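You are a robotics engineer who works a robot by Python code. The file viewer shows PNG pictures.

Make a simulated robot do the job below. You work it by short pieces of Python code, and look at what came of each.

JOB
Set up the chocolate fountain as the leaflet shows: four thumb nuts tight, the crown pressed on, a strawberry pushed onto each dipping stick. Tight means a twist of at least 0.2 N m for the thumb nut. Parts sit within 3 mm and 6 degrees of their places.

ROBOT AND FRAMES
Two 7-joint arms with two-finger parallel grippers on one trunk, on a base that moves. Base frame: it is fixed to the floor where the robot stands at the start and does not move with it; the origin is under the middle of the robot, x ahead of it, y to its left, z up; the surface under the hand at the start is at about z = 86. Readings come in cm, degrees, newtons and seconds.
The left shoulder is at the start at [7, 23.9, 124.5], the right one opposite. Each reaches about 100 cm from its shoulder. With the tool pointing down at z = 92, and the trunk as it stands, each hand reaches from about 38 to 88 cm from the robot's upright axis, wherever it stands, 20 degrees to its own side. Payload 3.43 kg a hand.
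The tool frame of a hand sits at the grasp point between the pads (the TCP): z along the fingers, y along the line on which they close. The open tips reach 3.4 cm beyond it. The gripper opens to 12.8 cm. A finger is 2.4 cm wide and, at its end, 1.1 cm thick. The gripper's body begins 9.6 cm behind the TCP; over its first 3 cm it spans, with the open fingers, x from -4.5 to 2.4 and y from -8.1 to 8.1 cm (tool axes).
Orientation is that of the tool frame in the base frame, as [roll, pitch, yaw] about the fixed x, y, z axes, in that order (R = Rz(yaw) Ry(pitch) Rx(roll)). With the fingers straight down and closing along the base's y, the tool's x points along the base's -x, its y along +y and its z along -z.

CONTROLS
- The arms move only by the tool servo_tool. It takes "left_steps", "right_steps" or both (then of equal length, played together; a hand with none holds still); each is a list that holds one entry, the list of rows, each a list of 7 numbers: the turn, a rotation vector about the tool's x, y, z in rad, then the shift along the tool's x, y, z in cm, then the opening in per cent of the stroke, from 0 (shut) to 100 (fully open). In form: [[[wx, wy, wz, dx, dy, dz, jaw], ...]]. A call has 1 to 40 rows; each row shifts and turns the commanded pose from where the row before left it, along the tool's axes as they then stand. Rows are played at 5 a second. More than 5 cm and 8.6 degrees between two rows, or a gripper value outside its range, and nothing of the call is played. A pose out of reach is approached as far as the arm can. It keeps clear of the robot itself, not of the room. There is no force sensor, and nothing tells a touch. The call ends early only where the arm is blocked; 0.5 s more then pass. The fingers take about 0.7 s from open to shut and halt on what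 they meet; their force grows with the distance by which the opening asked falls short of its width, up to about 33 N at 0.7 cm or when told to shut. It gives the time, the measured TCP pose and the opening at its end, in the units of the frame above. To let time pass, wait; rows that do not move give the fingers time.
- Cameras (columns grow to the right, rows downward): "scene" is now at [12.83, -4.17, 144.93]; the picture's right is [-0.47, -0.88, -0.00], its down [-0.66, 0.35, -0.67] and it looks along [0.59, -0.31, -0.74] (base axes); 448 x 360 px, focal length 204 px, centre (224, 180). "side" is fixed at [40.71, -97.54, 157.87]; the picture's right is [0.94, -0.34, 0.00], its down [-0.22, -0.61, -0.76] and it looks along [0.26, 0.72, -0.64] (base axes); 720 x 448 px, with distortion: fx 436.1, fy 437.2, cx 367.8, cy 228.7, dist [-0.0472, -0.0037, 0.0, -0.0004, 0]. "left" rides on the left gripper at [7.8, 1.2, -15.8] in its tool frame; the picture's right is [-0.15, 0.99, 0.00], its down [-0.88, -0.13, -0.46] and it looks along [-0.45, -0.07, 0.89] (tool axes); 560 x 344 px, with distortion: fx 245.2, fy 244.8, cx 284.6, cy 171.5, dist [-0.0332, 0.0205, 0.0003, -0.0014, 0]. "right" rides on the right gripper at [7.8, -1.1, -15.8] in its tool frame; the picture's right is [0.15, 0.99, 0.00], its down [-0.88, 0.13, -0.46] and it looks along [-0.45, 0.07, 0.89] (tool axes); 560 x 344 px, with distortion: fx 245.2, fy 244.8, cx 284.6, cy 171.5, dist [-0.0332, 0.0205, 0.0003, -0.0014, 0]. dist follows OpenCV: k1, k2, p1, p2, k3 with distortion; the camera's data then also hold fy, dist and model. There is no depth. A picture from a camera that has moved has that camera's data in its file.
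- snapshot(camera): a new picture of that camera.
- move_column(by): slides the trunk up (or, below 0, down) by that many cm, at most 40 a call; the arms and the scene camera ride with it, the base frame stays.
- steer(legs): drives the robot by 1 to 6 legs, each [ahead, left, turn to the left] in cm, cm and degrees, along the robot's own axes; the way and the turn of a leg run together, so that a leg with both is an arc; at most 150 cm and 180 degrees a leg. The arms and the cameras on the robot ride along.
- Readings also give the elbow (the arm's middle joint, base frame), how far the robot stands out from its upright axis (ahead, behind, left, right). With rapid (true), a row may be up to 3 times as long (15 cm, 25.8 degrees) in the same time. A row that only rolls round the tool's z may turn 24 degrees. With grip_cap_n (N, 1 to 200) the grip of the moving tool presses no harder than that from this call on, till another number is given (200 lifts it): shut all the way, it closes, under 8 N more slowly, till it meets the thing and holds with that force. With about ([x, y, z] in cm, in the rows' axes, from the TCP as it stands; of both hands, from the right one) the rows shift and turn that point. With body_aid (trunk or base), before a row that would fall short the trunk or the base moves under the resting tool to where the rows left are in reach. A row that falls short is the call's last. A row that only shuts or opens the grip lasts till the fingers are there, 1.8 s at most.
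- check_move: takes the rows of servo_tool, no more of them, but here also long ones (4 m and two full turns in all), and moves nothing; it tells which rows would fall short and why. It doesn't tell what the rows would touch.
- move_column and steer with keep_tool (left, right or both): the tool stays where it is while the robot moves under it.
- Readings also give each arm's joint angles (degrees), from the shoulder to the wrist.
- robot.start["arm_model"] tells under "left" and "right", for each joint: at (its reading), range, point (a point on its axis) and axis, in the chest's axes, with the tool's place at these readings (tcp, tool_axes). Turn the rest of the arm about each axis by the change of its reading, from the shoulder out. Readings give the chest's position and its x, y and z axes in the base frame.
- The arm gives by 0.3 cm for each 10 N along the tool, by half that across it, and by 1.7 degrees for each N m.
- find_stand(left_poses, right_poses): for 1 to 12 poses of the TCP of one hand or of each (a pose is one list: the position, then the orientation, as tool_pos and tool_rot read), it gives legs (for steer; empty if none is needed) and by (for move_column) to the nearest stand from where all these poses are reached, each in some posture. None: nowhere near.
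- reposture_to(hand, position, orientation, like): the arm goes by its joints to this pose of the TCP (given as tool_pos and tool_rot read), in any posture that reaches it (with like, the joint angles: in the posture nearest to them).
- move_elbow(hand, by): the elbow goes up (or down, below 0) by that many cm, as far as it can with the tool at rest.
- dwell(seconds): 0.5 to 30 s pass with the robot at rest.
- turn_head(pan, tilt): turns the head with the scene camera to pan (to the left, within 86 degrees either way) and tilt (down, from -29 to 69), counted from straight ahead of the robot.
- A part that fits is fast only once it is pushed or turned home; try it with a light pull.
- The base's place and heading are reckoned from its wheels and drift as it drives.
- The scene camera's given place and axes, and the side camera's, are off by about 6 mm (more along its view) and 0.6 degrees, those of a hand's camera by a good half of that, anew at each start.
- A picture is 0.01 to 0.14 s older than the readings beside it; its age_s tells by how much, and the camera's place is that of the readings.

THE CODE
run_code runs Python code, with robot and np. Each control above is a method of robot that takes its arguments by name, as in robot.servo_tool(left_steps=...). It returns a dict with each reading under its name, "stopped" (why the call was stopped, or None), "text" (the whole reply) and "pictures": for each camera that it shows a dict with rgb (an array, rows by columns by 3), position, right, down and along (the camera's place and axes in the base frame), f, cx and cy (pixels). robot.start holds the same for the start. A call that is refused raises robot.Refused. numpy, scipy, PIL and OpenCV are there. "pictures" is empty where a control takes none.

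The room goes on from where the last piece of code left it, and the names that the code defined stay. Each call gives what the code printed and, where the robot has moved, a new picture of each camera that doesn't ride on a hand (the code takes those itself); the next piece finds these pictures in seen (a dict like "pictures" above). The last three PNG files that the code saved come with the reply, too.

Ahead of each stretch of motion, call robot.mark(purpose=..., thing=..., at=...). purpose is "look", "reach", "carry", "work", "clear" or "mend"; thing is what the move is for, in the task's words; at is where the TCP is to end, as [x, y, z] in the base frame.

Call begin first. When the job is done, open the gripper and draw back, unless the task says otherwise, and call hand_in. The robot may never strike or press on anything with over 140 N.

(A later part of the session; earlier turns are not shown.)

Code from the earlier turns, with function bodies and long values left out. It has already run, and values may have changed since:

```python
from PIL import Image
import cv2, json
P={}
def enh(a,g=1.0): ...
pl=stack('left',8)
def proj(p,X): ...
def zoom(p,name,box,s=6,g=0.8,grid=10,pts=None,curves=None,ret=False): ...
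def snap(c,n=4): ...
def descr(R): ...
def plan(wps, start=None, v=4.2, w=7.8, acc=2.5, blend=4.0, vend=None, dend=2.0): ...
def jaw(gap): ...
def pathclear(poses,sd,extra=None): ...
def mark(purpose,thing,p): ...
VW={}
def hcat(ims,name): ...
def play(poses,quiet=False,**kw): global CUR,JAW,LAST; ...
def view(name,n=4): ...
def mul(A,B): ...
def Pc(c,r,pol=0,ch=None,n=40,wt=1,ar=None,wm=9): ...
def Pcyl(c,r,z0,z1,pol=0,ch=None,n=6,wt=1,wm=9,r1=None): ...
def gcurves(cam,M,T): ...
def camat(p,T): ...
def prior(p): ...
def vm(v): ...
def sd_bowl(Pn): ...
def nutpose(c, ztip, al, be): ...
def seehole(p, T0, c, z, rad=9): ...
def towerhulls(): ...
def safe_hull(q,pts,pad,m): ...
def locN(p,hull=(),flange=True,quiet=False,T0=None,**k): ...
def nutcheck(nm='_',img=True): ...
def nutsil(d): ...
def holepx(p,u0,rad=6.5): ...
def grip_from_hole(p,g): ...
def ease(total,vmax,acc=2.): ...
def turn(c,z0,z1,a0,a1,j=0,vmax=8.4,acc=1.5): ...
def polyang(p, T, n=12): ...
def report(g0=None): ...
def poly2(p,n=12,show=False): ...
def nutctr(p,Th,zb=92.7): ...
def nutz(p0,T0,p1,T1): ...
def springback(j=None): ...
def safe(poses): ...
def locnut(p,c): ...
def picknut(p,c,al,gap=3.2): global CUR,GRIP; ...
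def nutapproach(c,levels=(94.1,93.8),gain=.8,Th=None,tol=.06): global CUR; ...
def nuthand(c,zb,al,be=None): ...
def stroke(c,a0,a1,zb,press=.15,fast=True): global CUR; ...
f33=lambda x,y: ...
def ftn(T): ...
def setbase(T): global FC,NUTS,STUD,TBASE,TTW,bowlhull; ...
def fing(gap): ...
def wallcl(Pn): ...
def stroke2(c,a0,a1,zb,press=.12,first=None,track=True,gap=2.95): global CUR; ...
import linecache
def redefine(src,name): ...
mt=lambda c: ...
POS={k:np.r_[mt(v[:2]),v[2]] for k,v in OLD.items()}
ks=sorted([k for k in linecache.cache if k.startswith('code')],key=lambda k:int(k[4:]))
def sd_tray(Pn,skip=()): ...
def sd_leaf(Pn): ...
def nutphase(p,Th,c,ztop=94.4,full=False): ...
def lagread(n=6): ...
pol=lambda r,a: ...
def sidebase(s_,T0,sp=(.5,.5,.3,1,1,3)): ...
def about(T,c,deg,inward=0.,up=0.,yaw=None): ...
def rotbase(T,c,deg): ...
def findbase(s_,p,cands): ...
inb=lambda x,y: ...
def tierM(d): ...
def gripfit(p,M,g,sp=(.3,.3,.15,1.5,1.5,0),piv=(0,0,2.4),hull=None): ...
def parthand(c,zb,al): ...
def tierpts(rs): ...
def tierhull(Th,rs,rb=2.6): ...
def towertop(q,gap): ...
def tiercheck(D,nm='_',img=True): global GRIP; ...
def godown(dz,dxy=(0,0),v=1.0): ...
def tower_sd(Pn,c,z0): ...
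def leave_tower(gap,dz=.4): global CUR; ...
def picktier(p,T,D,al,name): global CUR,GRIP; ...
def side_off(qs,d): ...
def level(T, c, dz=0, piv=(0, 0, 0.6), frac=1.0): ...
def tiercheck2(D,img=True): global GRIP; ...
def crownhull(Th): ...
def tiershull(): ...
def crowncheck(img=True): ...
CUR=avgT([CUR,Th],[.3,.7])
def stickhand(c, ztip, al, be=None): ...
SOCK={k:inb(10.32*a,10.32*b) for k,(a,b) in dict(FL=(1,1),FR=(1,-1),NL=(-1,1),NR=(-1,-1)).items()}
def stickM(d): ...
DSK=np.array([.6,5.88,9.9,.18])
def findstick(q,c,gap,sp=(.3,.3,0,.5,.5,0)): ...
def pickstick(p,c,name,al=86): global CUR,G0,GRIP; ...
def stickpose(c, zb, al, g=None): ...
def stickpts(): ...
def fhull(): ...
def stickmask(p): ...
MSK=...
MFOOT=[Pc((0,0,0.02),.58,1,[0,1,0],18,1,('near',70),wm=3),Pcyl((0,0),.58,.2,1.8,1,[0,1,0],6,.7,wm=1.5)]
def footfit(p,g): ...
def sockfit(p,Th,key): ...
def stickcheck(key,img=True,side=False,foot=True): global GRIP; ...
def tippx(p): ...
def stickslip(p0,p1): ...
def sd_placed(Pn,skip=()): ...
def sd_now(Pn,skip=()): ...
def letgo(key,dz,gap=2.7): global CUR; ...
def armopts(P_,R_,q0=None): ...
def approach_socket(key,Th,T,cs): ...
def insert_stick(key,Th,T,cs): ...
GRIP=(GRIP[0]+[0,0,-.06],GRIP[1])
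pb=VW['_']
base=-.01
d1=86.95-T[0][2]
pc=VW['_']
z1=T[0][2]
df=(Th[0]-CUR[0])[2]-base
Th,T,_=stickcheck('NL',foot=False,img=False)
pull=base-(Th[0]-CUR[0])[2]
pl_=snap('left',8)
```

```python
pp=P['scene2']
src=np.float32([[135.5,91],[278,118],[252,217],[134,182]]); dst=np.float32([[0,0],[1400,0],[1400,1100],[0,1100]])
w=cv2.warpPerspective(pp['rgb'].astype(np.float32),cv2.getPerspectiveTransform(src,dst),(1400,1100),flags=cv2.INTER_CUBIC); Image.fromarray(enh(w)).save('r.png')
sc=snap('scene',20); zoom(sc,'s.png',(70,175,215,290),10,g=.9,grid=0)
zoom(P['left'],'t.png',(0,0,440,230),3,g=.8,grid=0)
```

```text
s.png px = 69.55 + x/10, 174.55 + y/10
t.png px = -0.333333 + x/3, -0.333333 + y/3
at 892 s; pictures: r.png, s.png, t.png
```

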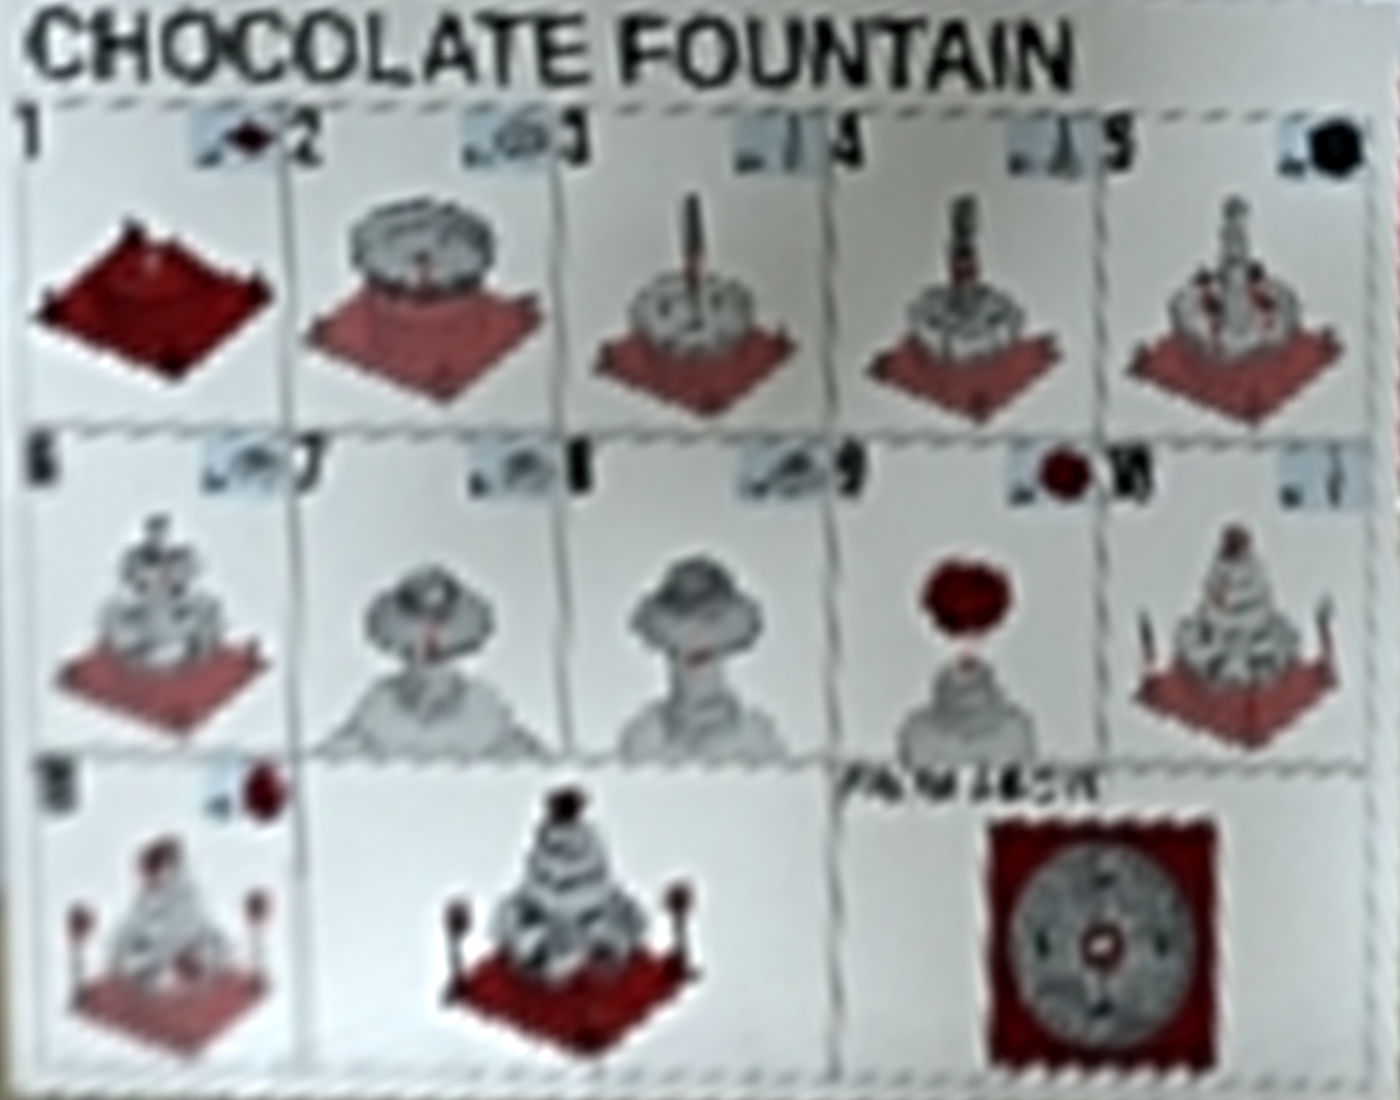

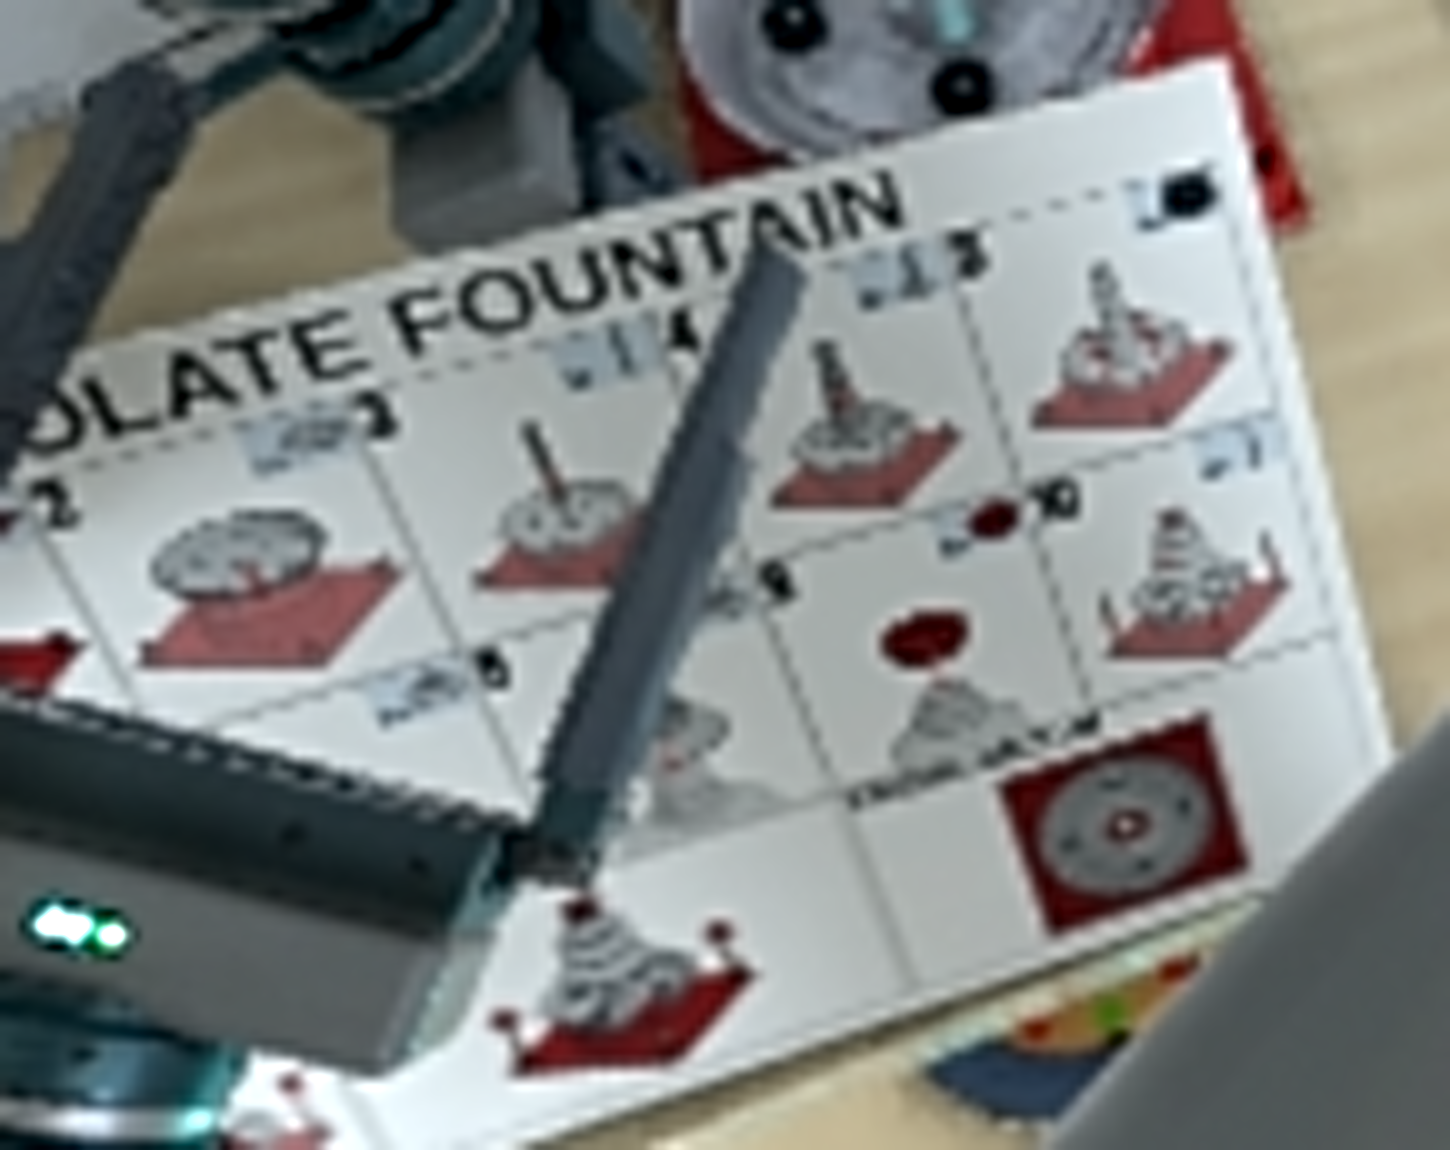

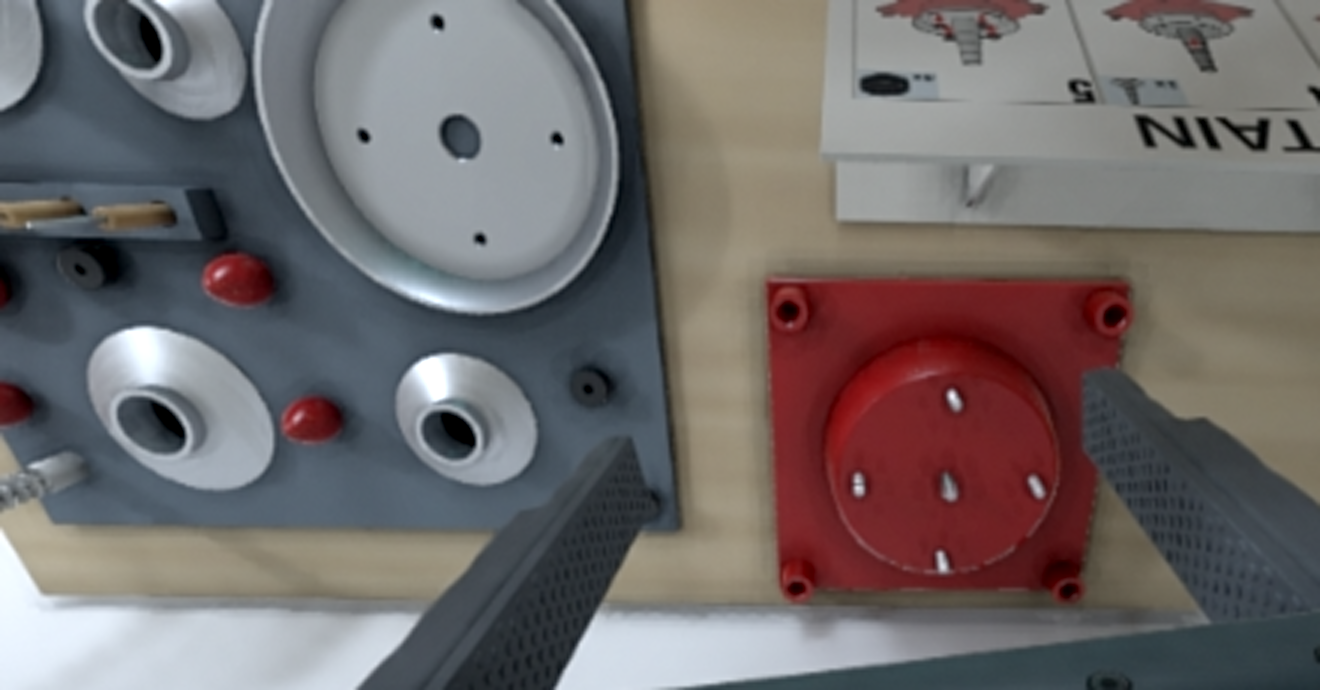

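```python
mark('mend','dipping stick',CUR[0]+[0,0,2.4])
ax=GRIP[1][:,2]; GRIP=(GRIP[0]+.25*ax,GRIP[1]); T=mul(Th,GRIP)
godown(89.6-T[0][2],[.04,-.05],v=.9); Th,T,cs=stickcheck('NL',side=True)
p=VW['_']; q=camat(p,Th)
def stickM2(d): return [Pc((0,0,5.88),.58,0,None,14,1,('far',50),wm=2),Pcyl((0,0),.18,7,9.6,0,None,6,.6,wm=1.5)]
zoom(q,'r.png',(262,105,312,215),9,curves=gcurves(q,MFOOT+stickM2(0),T)+gcurves(q,MSK,(np.r_[cs,0],np.eye(3))),pts=proj(q,T[0]+T[1]@[0,0,9.9]),g=.7)
```

```text
hand-prior [ 0.04 -0.    0.07] [-0.02  0.   -0.06] hand-cmd [0.12 0.26 0.02] [ 0.05  0.2  -0.02] 87 0.29
foot in tool [0.72 0.02 6.92] 30 23 0.13
socket [-10.14  10.06] [-0.11 -0.01] 21 10 0.49
foot [-9.98  9.99 89.6 ] off [ 0.15 -0.07] tilt [0.06 0.2 ]
r.png px = 261.556 + x/9, 104.556 + y/9
s.png px = 321.523 + x/22, 133.523 + y/22
r.png px = 261.556 + x/9, 104.556 + y/9
at 893 s; pictures: scene, side, s.png, r.png
```

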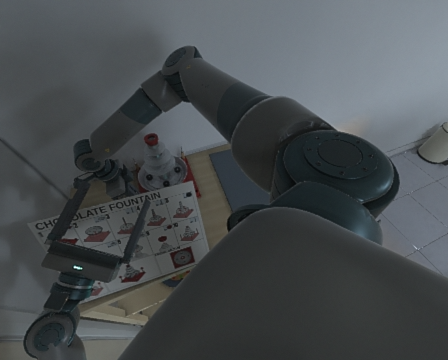

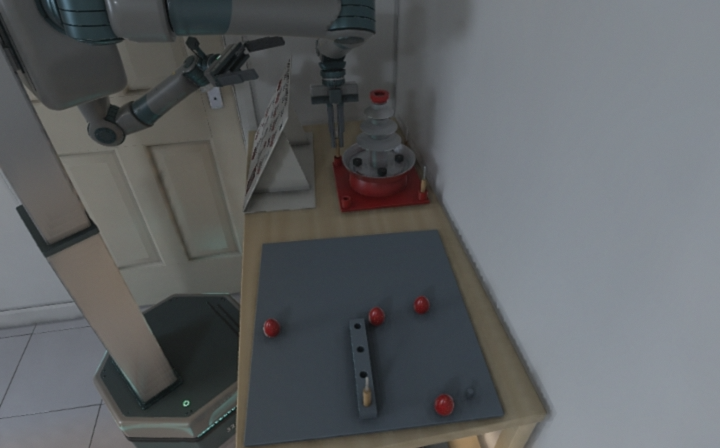

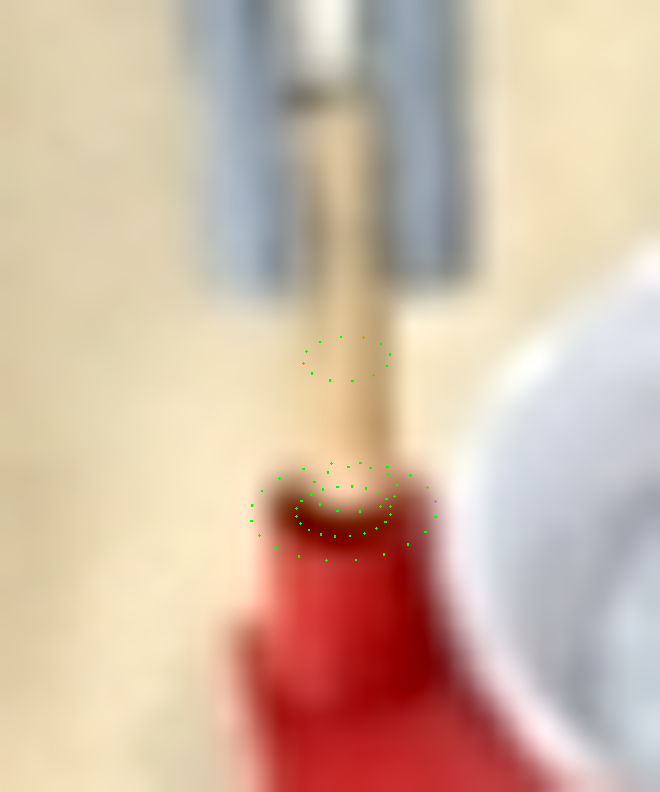

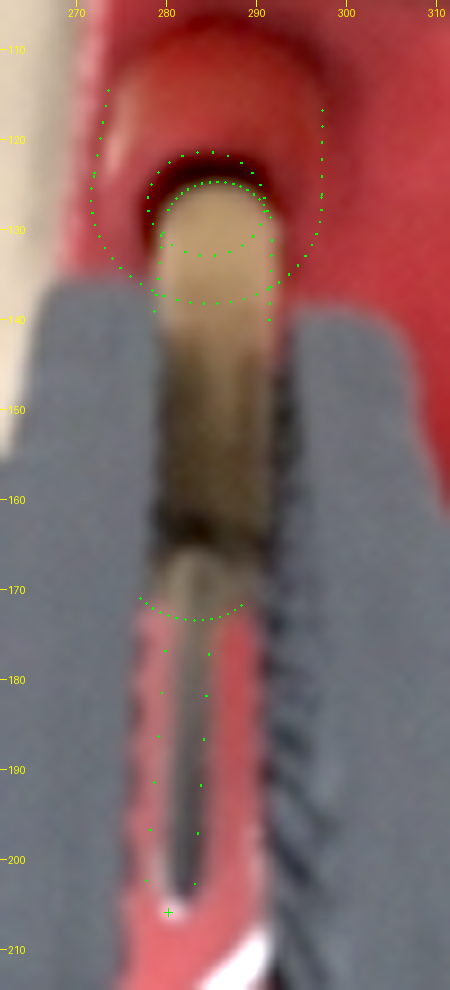

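```python
def insert_stick(key,Th,T,cs,press=.68,pull=.17):
    pa=VW['_']; e=np.r_[cs-T[0][:2],0]; z0=T[0][2]; b0=(Th[0]-CUR[0])[2]; D=z0-88.75
    play([(CUR[0]+e*t+[0,0,-z*D],CUR[1],0) for t,z in ((.85,.15),(.9,.45),(.9,.75),(.9,1))],quiet=True); Th,T,_=stickcheck(key,foot=False); sl=stickslip(pa,VW['_']); print('slip px',sl)
    if T[0][2]>88.95 or max(map(abs,sl))>.9: print('CAUGHT?'); return None
    base=(b0+(Th[0]-CUR[0])[2])/2
    mark('work','dipping stick',CUR[0]-[0,0,1.8]); d1=86.93-T[0][2]
    play([(CUR[0]+[0,0,z],CUR[1],0) for z in list(d1*ease(abs(d1),.7,1.5)[:-1])+[d1,d1-press*.45,d1-press*.8,d1-press]],quiet=True); Th,T,_=stickcheck(key,foot=False); pc=VW['_']; print('slip px',stickslip(pa,pc))
    z1=T[0][2]; df=(Th[0]-CUR[0])[2]-base; print('press N',df*33)
    godown(df+pull,v=.35); Th,T,_=stickcheck(key,foot=False); pl=base-(Th[0]-CUR[0])[2]; print('pull N',pl*33,'rose',T[0][2]-z1,'slip px',stickslip(pc,VW['_']))
    hcat([zoom(p_,'',(262,100,312,215),7,ret=True,g=.7) for p_ in (pc,VW['_'])],'s.png')
    return pl,T[0][2]-z1
r=insert_stick('NL',Th,T,np.array([-10.1,10.07])); print(r)
```

```text
hand-prior [-0.   -0.02  0.06] [-0.04  0.02  0.04] hand-cmd [ 0.02  0.2  -0.01] [0.05 0.21 0.11] 77 0.33
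socket [-9.94 10.08] [0.09 0.01] 12 8 0.12
foot [-10.18  10.01  88.72] off [-0.24 -0.08] tilt [0.05 0.21]
r.png px = 261.556 + x/9, 104.556 + y/9
slip px [np.float64(-0.04), np.float64(-0.02)]
hand-prior [ 0.01 -0.01  0.08] [-0.02 -0.01 -0.03] hand-cmd [0.06 0.38 0.74] [-0.15 -0.   -0.06] 61 0.27
socket [-10.1   10.08] [-0.08  0.  ] 2 2 0.14
foot [-10.12  10.16  87.  ] off [-0.01  0.08] tilt [-0.15  0.  ]
r.png px = 261.556 + x/9, 104.556 + y/9
slip px [np.float64(0.2), np.float64(-0.36)]
press N 24.25100524198001
hand-prior [ 0.05 -0.02  0.02] [-0.03  0.05  0.04] hand-cmd [ 0.01  0.26 -0.11] [ 0.25 -0.02  0.1 ] 59 0.4
socket [-10.07  10.06] [-0.05 -0.01] 5 3 0.25
foot [-10.17  10.08  87.05] off [-0.1   0.02] tilt [ 0.25 -0.02]
r.png px = 261.556 + x/9, 104.556 + y/9
pull N 3.7366675943617054 rose 0.05139936469416284 slip px [np.float64(0.21), np.float64(0.17)]
(np.float64(0.1132323513442941), np.float64(0.05139936469416284))
at 898 s; pictures: scene, side, r.png, s.png
```

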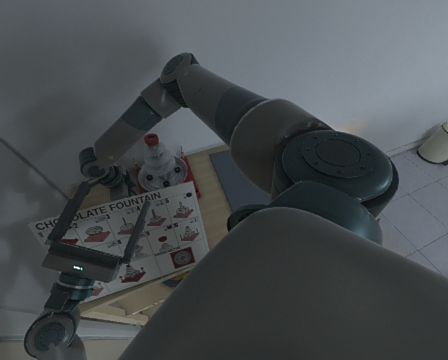

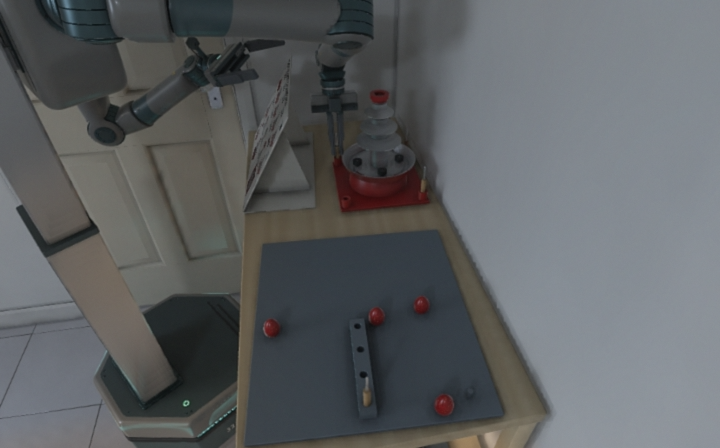

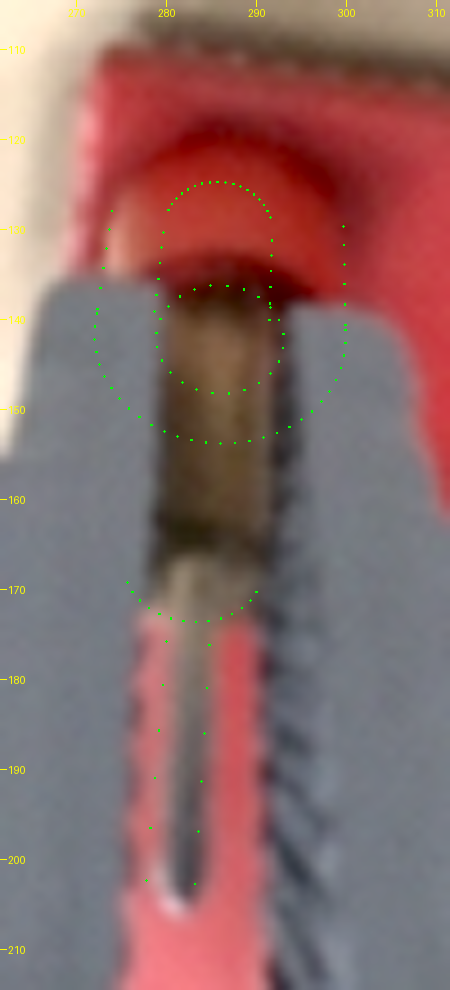

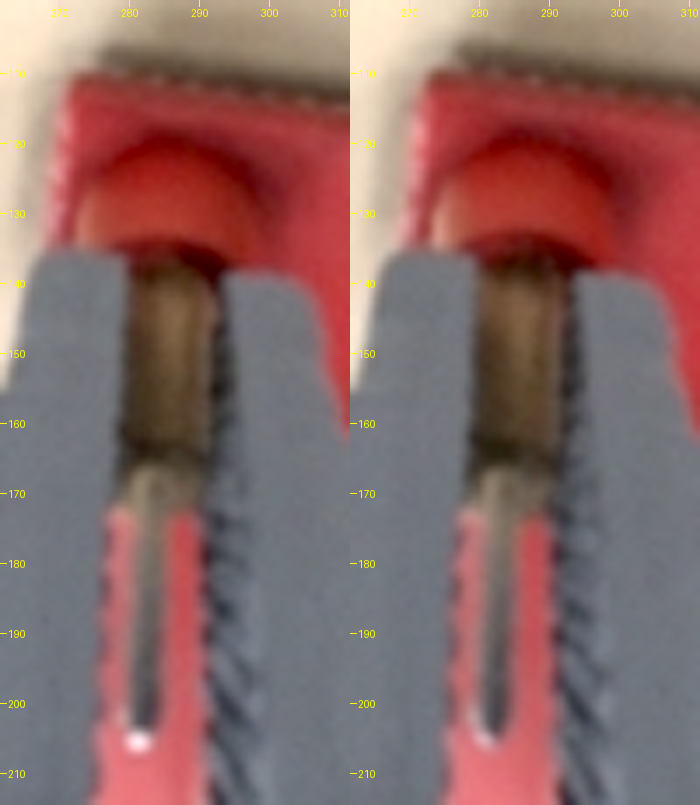

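```python
letgo('NL',-.12)
c4=POS['k4'][:2]+[-.2,0]
wps=[(CUR[0]+[-.2,0,9.5],CUR[1],jaw(2.8),2),(*stickhand(np.array([-11.6,3]),100.7,88),jaw(2.8),3),(*stickhand(np.array([-12,-14]),101,88),jaw(2.8),6),(*stickhand(c4+[.3,4],101,87),jaw(3.4),3.5),(*stickhand(c4,97.1,86),jaw(3.4))]
ps=plan(wps); print(pathclear(ps,sd_now))
mark('reach','dipping stick',stickhand(c4,90.4,86)[0]); play(safe(ps))
p=view('p1',6); q=camat(p,prior(p)); T=findstick(q,c4,p['gap'],sp=(.3,.3,0,0,0,0))
zoom(q,'r.png',(250,80,320,200),7,curves=gcurves(q,stickM(DSK),T),g=.7)
```

```text
hand-prior [ 0.04 -0.01 -0.11] [-0.01  0.06  0.05] hand-cmd [-0.01  0.2  -0.06] [-0.2   0.13  0.16] 64 0.31
stick rests [-10.01  10.07  86.85] [-0.01 -0.92  0.  ] 11 8 0.24
s.png px = 254.562 + x/8, 109.562 + y/8
[ 0.6  0.9  1.8  3.1  2.9  2.8  2.5  3.5  3.7  5.3  8.6  9.4 11.7 14.8 12.8 11.2 10.5 10.5 10.4  7.   3.9  1.9  1.4]
t=904.0 stop=None read tips [-15.72 -66.5   96.96] ori [86.  11.9 -0.4] gap 3.36 q [97.9, 122.6, -118.2, 90.8, -107.6, 70.6, -76.5] elbow [-47. -60. 136.] chest z 140.4
   read-cmd [-0.11  0.08 -0.14] rot [ 0.07 -0.4   0.08] | cam-cmd [-0.2   0.02 -0.09] rot [-0.01 -0.3   0.16]
stick [-15.71 -66.27  91.5 ] [0. 0. 0.] 24 24 0.1
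r.png px = 249.571 + x/7, 79.5714 + y/7
at 904 s; pictures: scene, side, s.png, r.png
```

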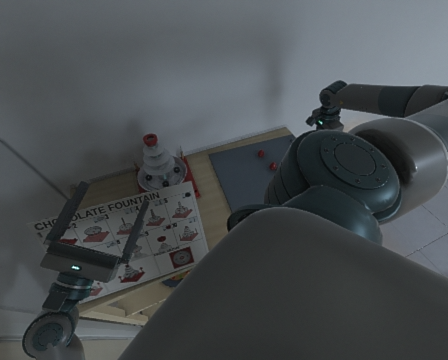

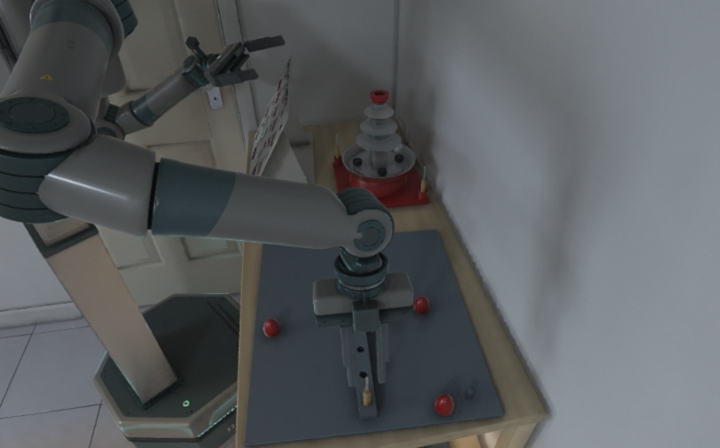

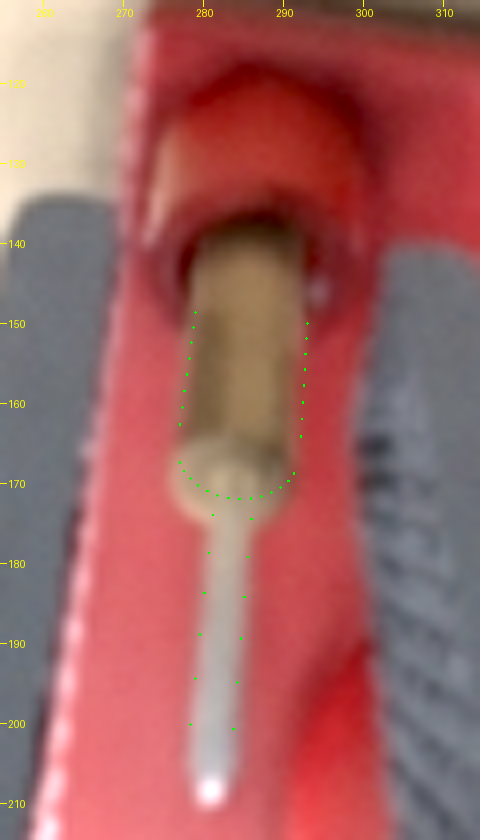

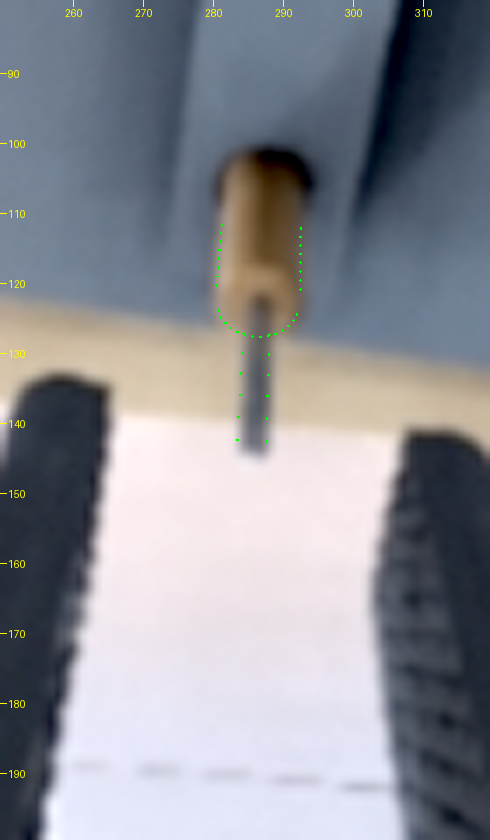

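```python
import inspect
mark('reach','dipping stick',stickhand(T[0][:2],90.35,86)[0])
pickstick(VW['p1'],T[0][:2]+[0,.08],'k4'); print(GRIP)
```

```text
[6.7 5.5 3.8 2.1 0.9 0.5]
t=905.8 stop=None read tips [-15.57 -66.2   90.17] ori [86.1 12.   0.1] gap 2.48 q [104.1, 119.4, -131.9, 85.3, -108.6, 62.6, -74.8] elbow [-45. -59. 134.] chest z 140.48
   read-cmd [ 0.16  0.26 -0.18] rot [0.01 0.1  0.08] | cam-cmd [ 0.06  0.29 -0.09] rot [-0.02  0.08  0.06]
stick [-15.67 -66.56  91.5 ] [-0.02 -0.18  0.  ] 18 12 0.25
handle in tool [-0.63 -0.02  2.22]
s.png px = 254.556 + x/9, 109.556 + y/9
t=906.7 stop=None read tips [-15.54 -66.21  90.14] ori [86.1 12.   0.3] gap 1.08 q [104.2, 119.2, -132.1, 85.0, -108.4, 62.7, -74.9] elbow [-44. -60. 134.] chest z 140.49
   read-cmd [ 0.21  0.26 -0.21] rot [0.02 0.29 0.04] | cam-cmd [ 0.13  0.27 -0.17] rot [0.02 0.26 0.08]
gap 1.08
r.png px = 254.556 + x/9, 109.556 + y/9
(array([0.41, 0.02, 7.11]), array([[ 0.07,  0.98, -0.21],
       [ 1.  , -0.07, -0.  ],
       [-0.02, -0.21, -0.98]]))
at 907 s; pictures: scene, side, s.png, r.png
```

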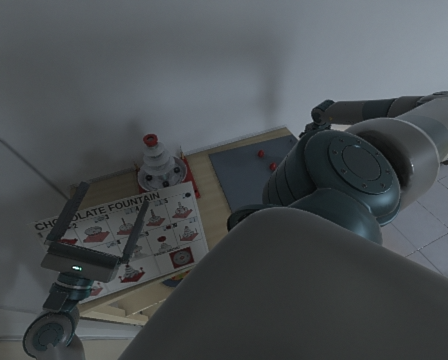

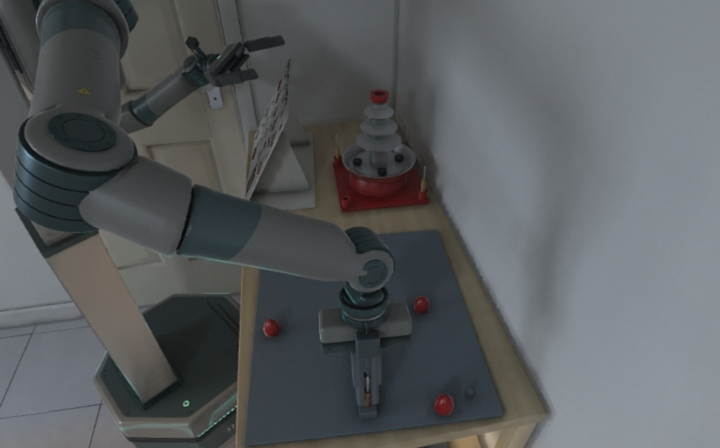

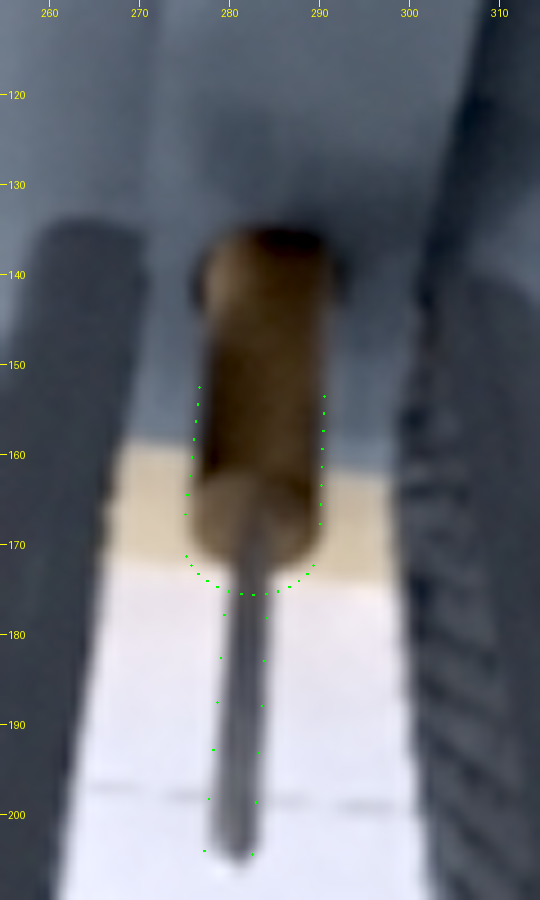

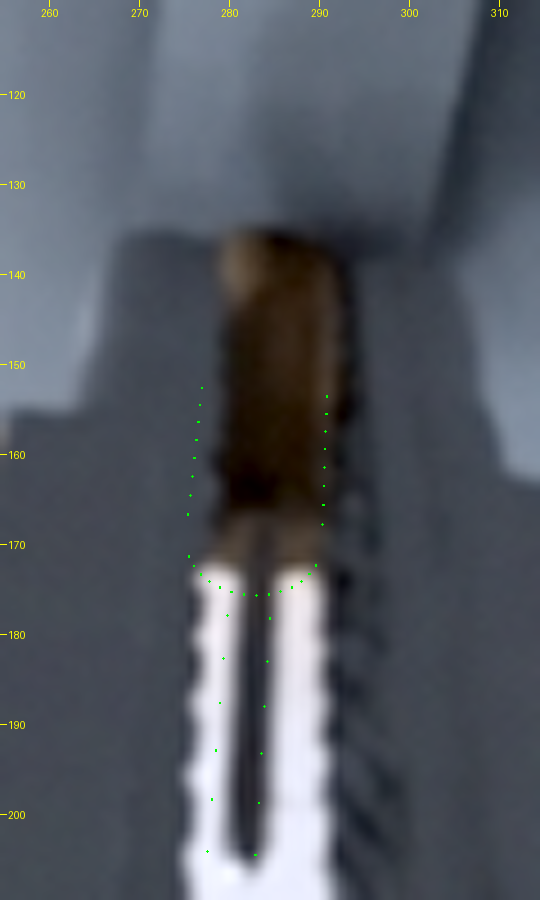

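```python
ks=[k for k in VW if k.startswith('st_')]; print(ks)
hcat([zoom(VW[k],'',(266,125,302,212),8,ret=True,g=.7) for k in ks],'s.png')
print(DSK)
```

```text
['st_k1', 'st_k2', 'st_k3', 'st_k4']
[0.6  5.88 9.9  0.18]
at 907 s; pictures: s.png
```

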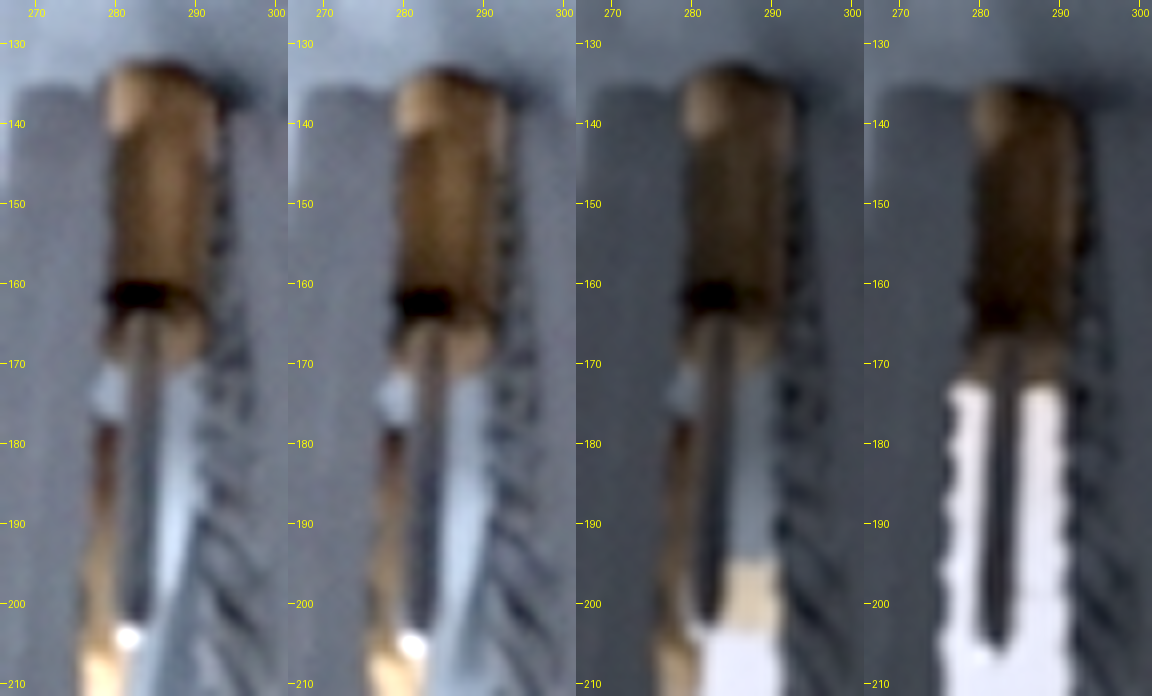

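```python
GRIP=(GRIP[0]+[.2,0,0],GRIP[1])
G=stickpose(SOCK['NR'],91.3,86); print(G[0],descr(G[1]))
wps=[(CUR[0]+[0,0,3.2],CUR[1],0,.5),(CUR[0]+[0,1,8],CUR[1],0,4),(G[0]+[0,-9,3.5],G[1],0,5),(G[0]+[0,0,1.0],G[1],0,1),(*G,0)]
ps=plan(wps,v=3.6)
print(len(ps),pathclear(ps,lambda X:sd_now(X,('k4',)),stickpts() if False else None) if False else '')
```

```text
[-10.69  -9.68  98.39] [86.06 12.    0.28]
20 
at 907 s; pictures: none, as the robot has not moved
```

```python
cl=pathclear(ps,lambda X:sd_now(X,('k4',)),stickpts()); print(cl)
assert cl[5:].min()>.4
mark('carry','dipping stick',G[0]); play(safe(ps)); Th,T,cs=stickcheck('NR')
```

```text
[-1.5  0.3  3.7  5.   5.   5.   5.   4.6  5.2  7.2 10.  13.2 11.4  9.6  9.1  6.8  5.2  4.7  2.6  2.4]
t=911.3 stop=None read tips [-10.52 -10.33  95.16] ori [86.1 12.   0.3] gap 1.08 q [87.7, 61.3, -118.8, 114.1, -103.4, 74.5, 5.2] elbow [-13. -34. 138.] chest z 140.37
   read-cmd [0.24 0.05 0.1 ] rot [0.   0.02 0.04] | cam-cmd [0.29 0.04 0.11] rot [0.02 0.07 0.01]
hand-prior [ 0.08  0.   -0.1 ] [-0.03  0.01  0.09] hand-cmd [0.35 0.05 0.  ] [-0.01  0.05  0.11] 70 0.09
foot in tool [ 0.63 -0.04  7.11] 17 14 0.12
socket [-10.76 -10.52] [-0.    0.04] 43 27 0.36
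foot [-10.48 -10.48  91.3 ] off [0.29 0.03] tilt [-0.01  0.05]
r.png px = 261.556 + x/9, 104.556 + y/9
at 911 s; pictures: scene, side, r.png
```

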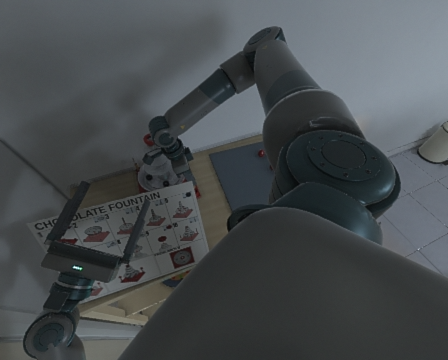

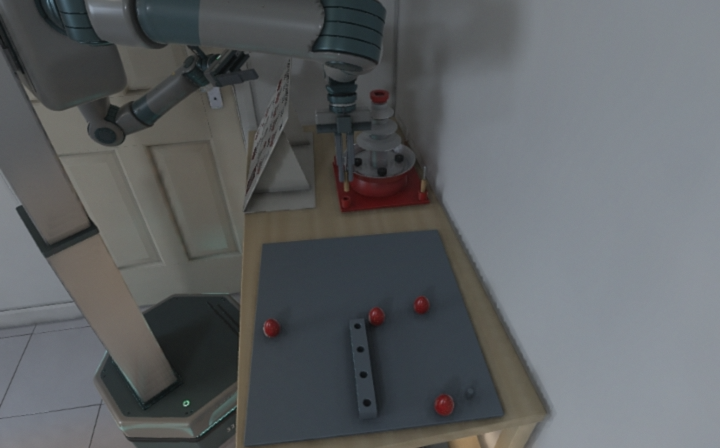

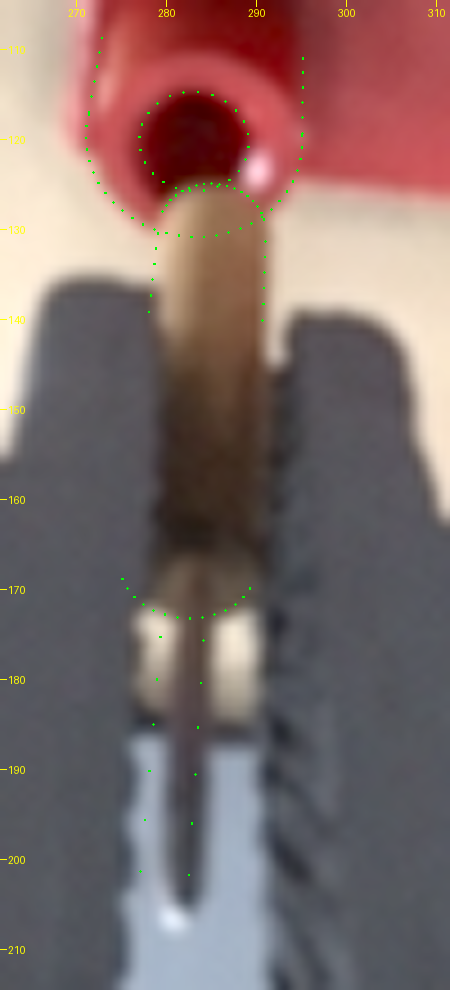

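```python
godown(89.6-T[0][2],cs-T[0][:2],v=.6); Th,T,cs=stickcheck('NR',side=True)
```

```text
hand-prior [-0.    0.12 -0.15] [-0.01  0.04  0.05] hand-cmd [ 0.3   0.16 -0.07] [-0.04  0.05  0.06] 66 0.15
foot in tool [ 0.61 -0.01  7.11] 25 22 0.11
socket [-10.76 -10.48] [0.01 0.08] 15 12 0.2
foot [-10.79 -10.44  89.54] off [-0.03  0.03] tilt [-0.04  0.05]
r.png px = 261.556 + x/9, 104.556 + y/9
s.png px = 329.523 + x/22, 174.523 + y/22
at 913 s; pictures: scene, side, r.png, s.png
```

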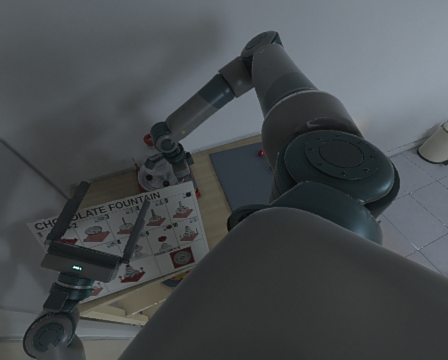

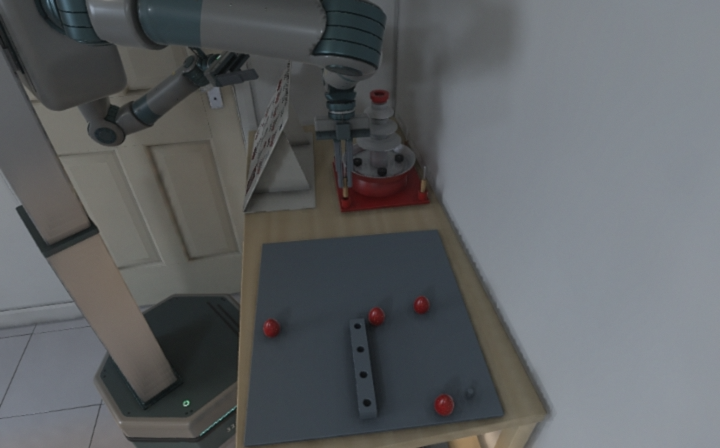

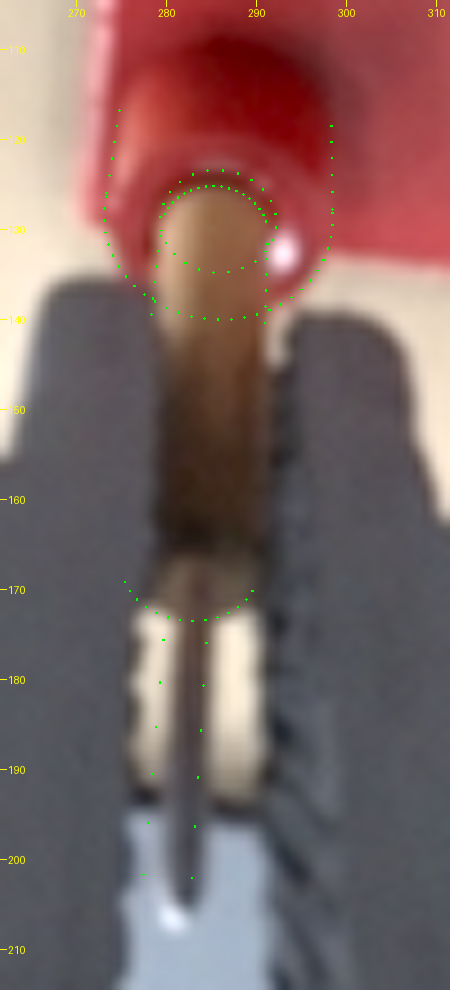

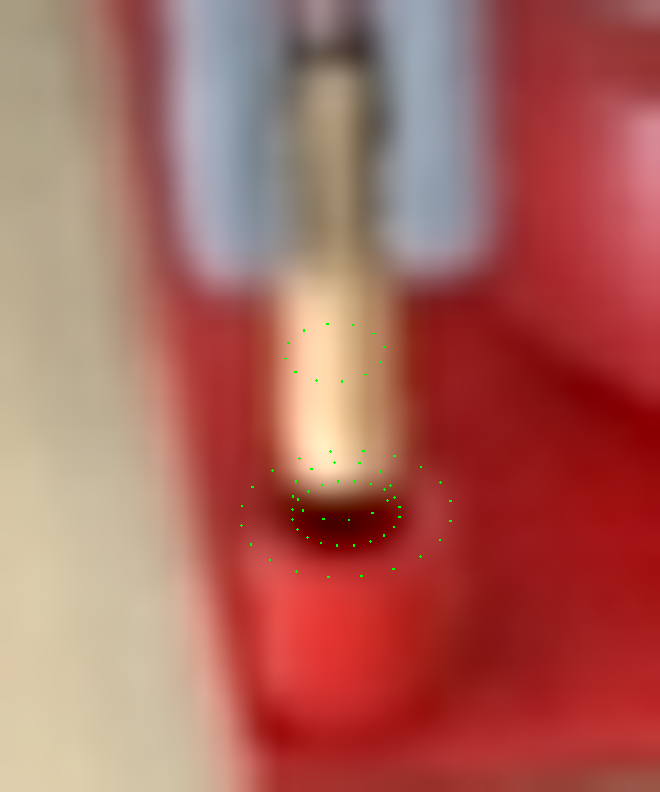

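```python
src=inspect.getsource(insert_stick).replace("(.9,.75),(.9,1))],quiet=True)","(.9,.75),(.9,1))],quiet=True,grip_cap_n=200)"); redefine(src,'insert_stick')
print(insert_stick('NR',Th,T,cs))
```

```text
hand-prior [ 0.04  0.03 -0.08] [ 0.02  0.02 -0.01] hand-cmd [0.28 0.22 0.18] [-0.09 -0.08  0.09] 54 0.1
socket [-10.82 -10.55] [-0.06  0.  ] 19 8 0.55
foot [-10.76 -10.42  88.99] off [0.06 0.14] tilt [-0.09 -0.08]
r.png px = 261.556 + x/9, 104.556 + y/9
slip px [np.float64(-0.02), np.float64(1.19)]
CAUGHT?
None
at 914 s; pictures: scene, side, r.png
```

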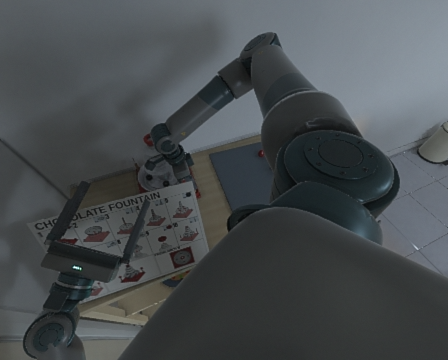

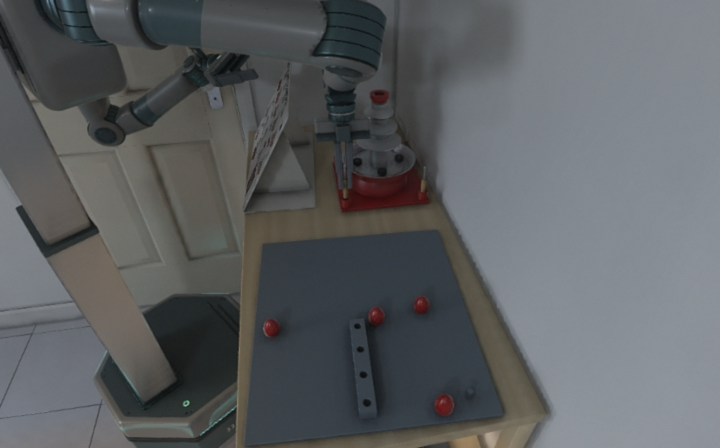

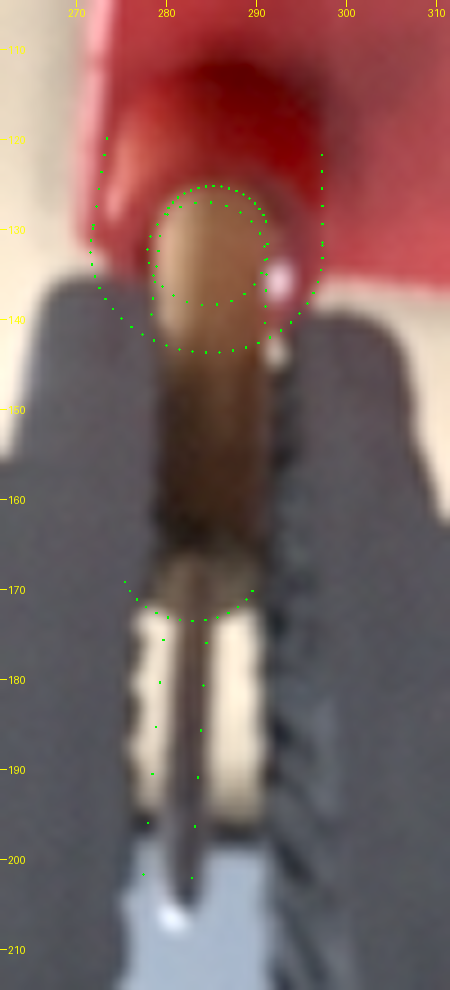

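```python
GRIP=(GRIP[0]+[.07,0,-.22],GRIP[1])
mark('mend','dipping stick',CUR[0]+[0,-.25,.4])
play([(CUR[0]+e,CUR[1],0) for e in (np.array([0,0,.2]),np.array([0,-.06,.38]),np.array([0,-.22,.42]))],quiet=True)
Th,T,cs=stickcheck('NR',side=True)
```

```text
hand-prior [ 0.01 -0.01 -0.1 ] [-0.01  0.    0.03] hand-cmd [ 0.28  0.2  -0.08] [0.02 0.01 0.12] 62 0.16
foot in tool [ 0.67 -0.03  6.89] 25 22 0.1
socket [-10.87 -10.54] [-0.11  0.01] 21 10 0.5
foot [-10.77 -10.53  89.36] off [0.1  0.01] tilt [0.02 0.01]
r.png px = 261.556 + x/9, 104.556 + y/9
s.png px = 328.523 + x/22, 175.523 + y/22
at 915 s; pictures: scene, side, r.png, s.png
```

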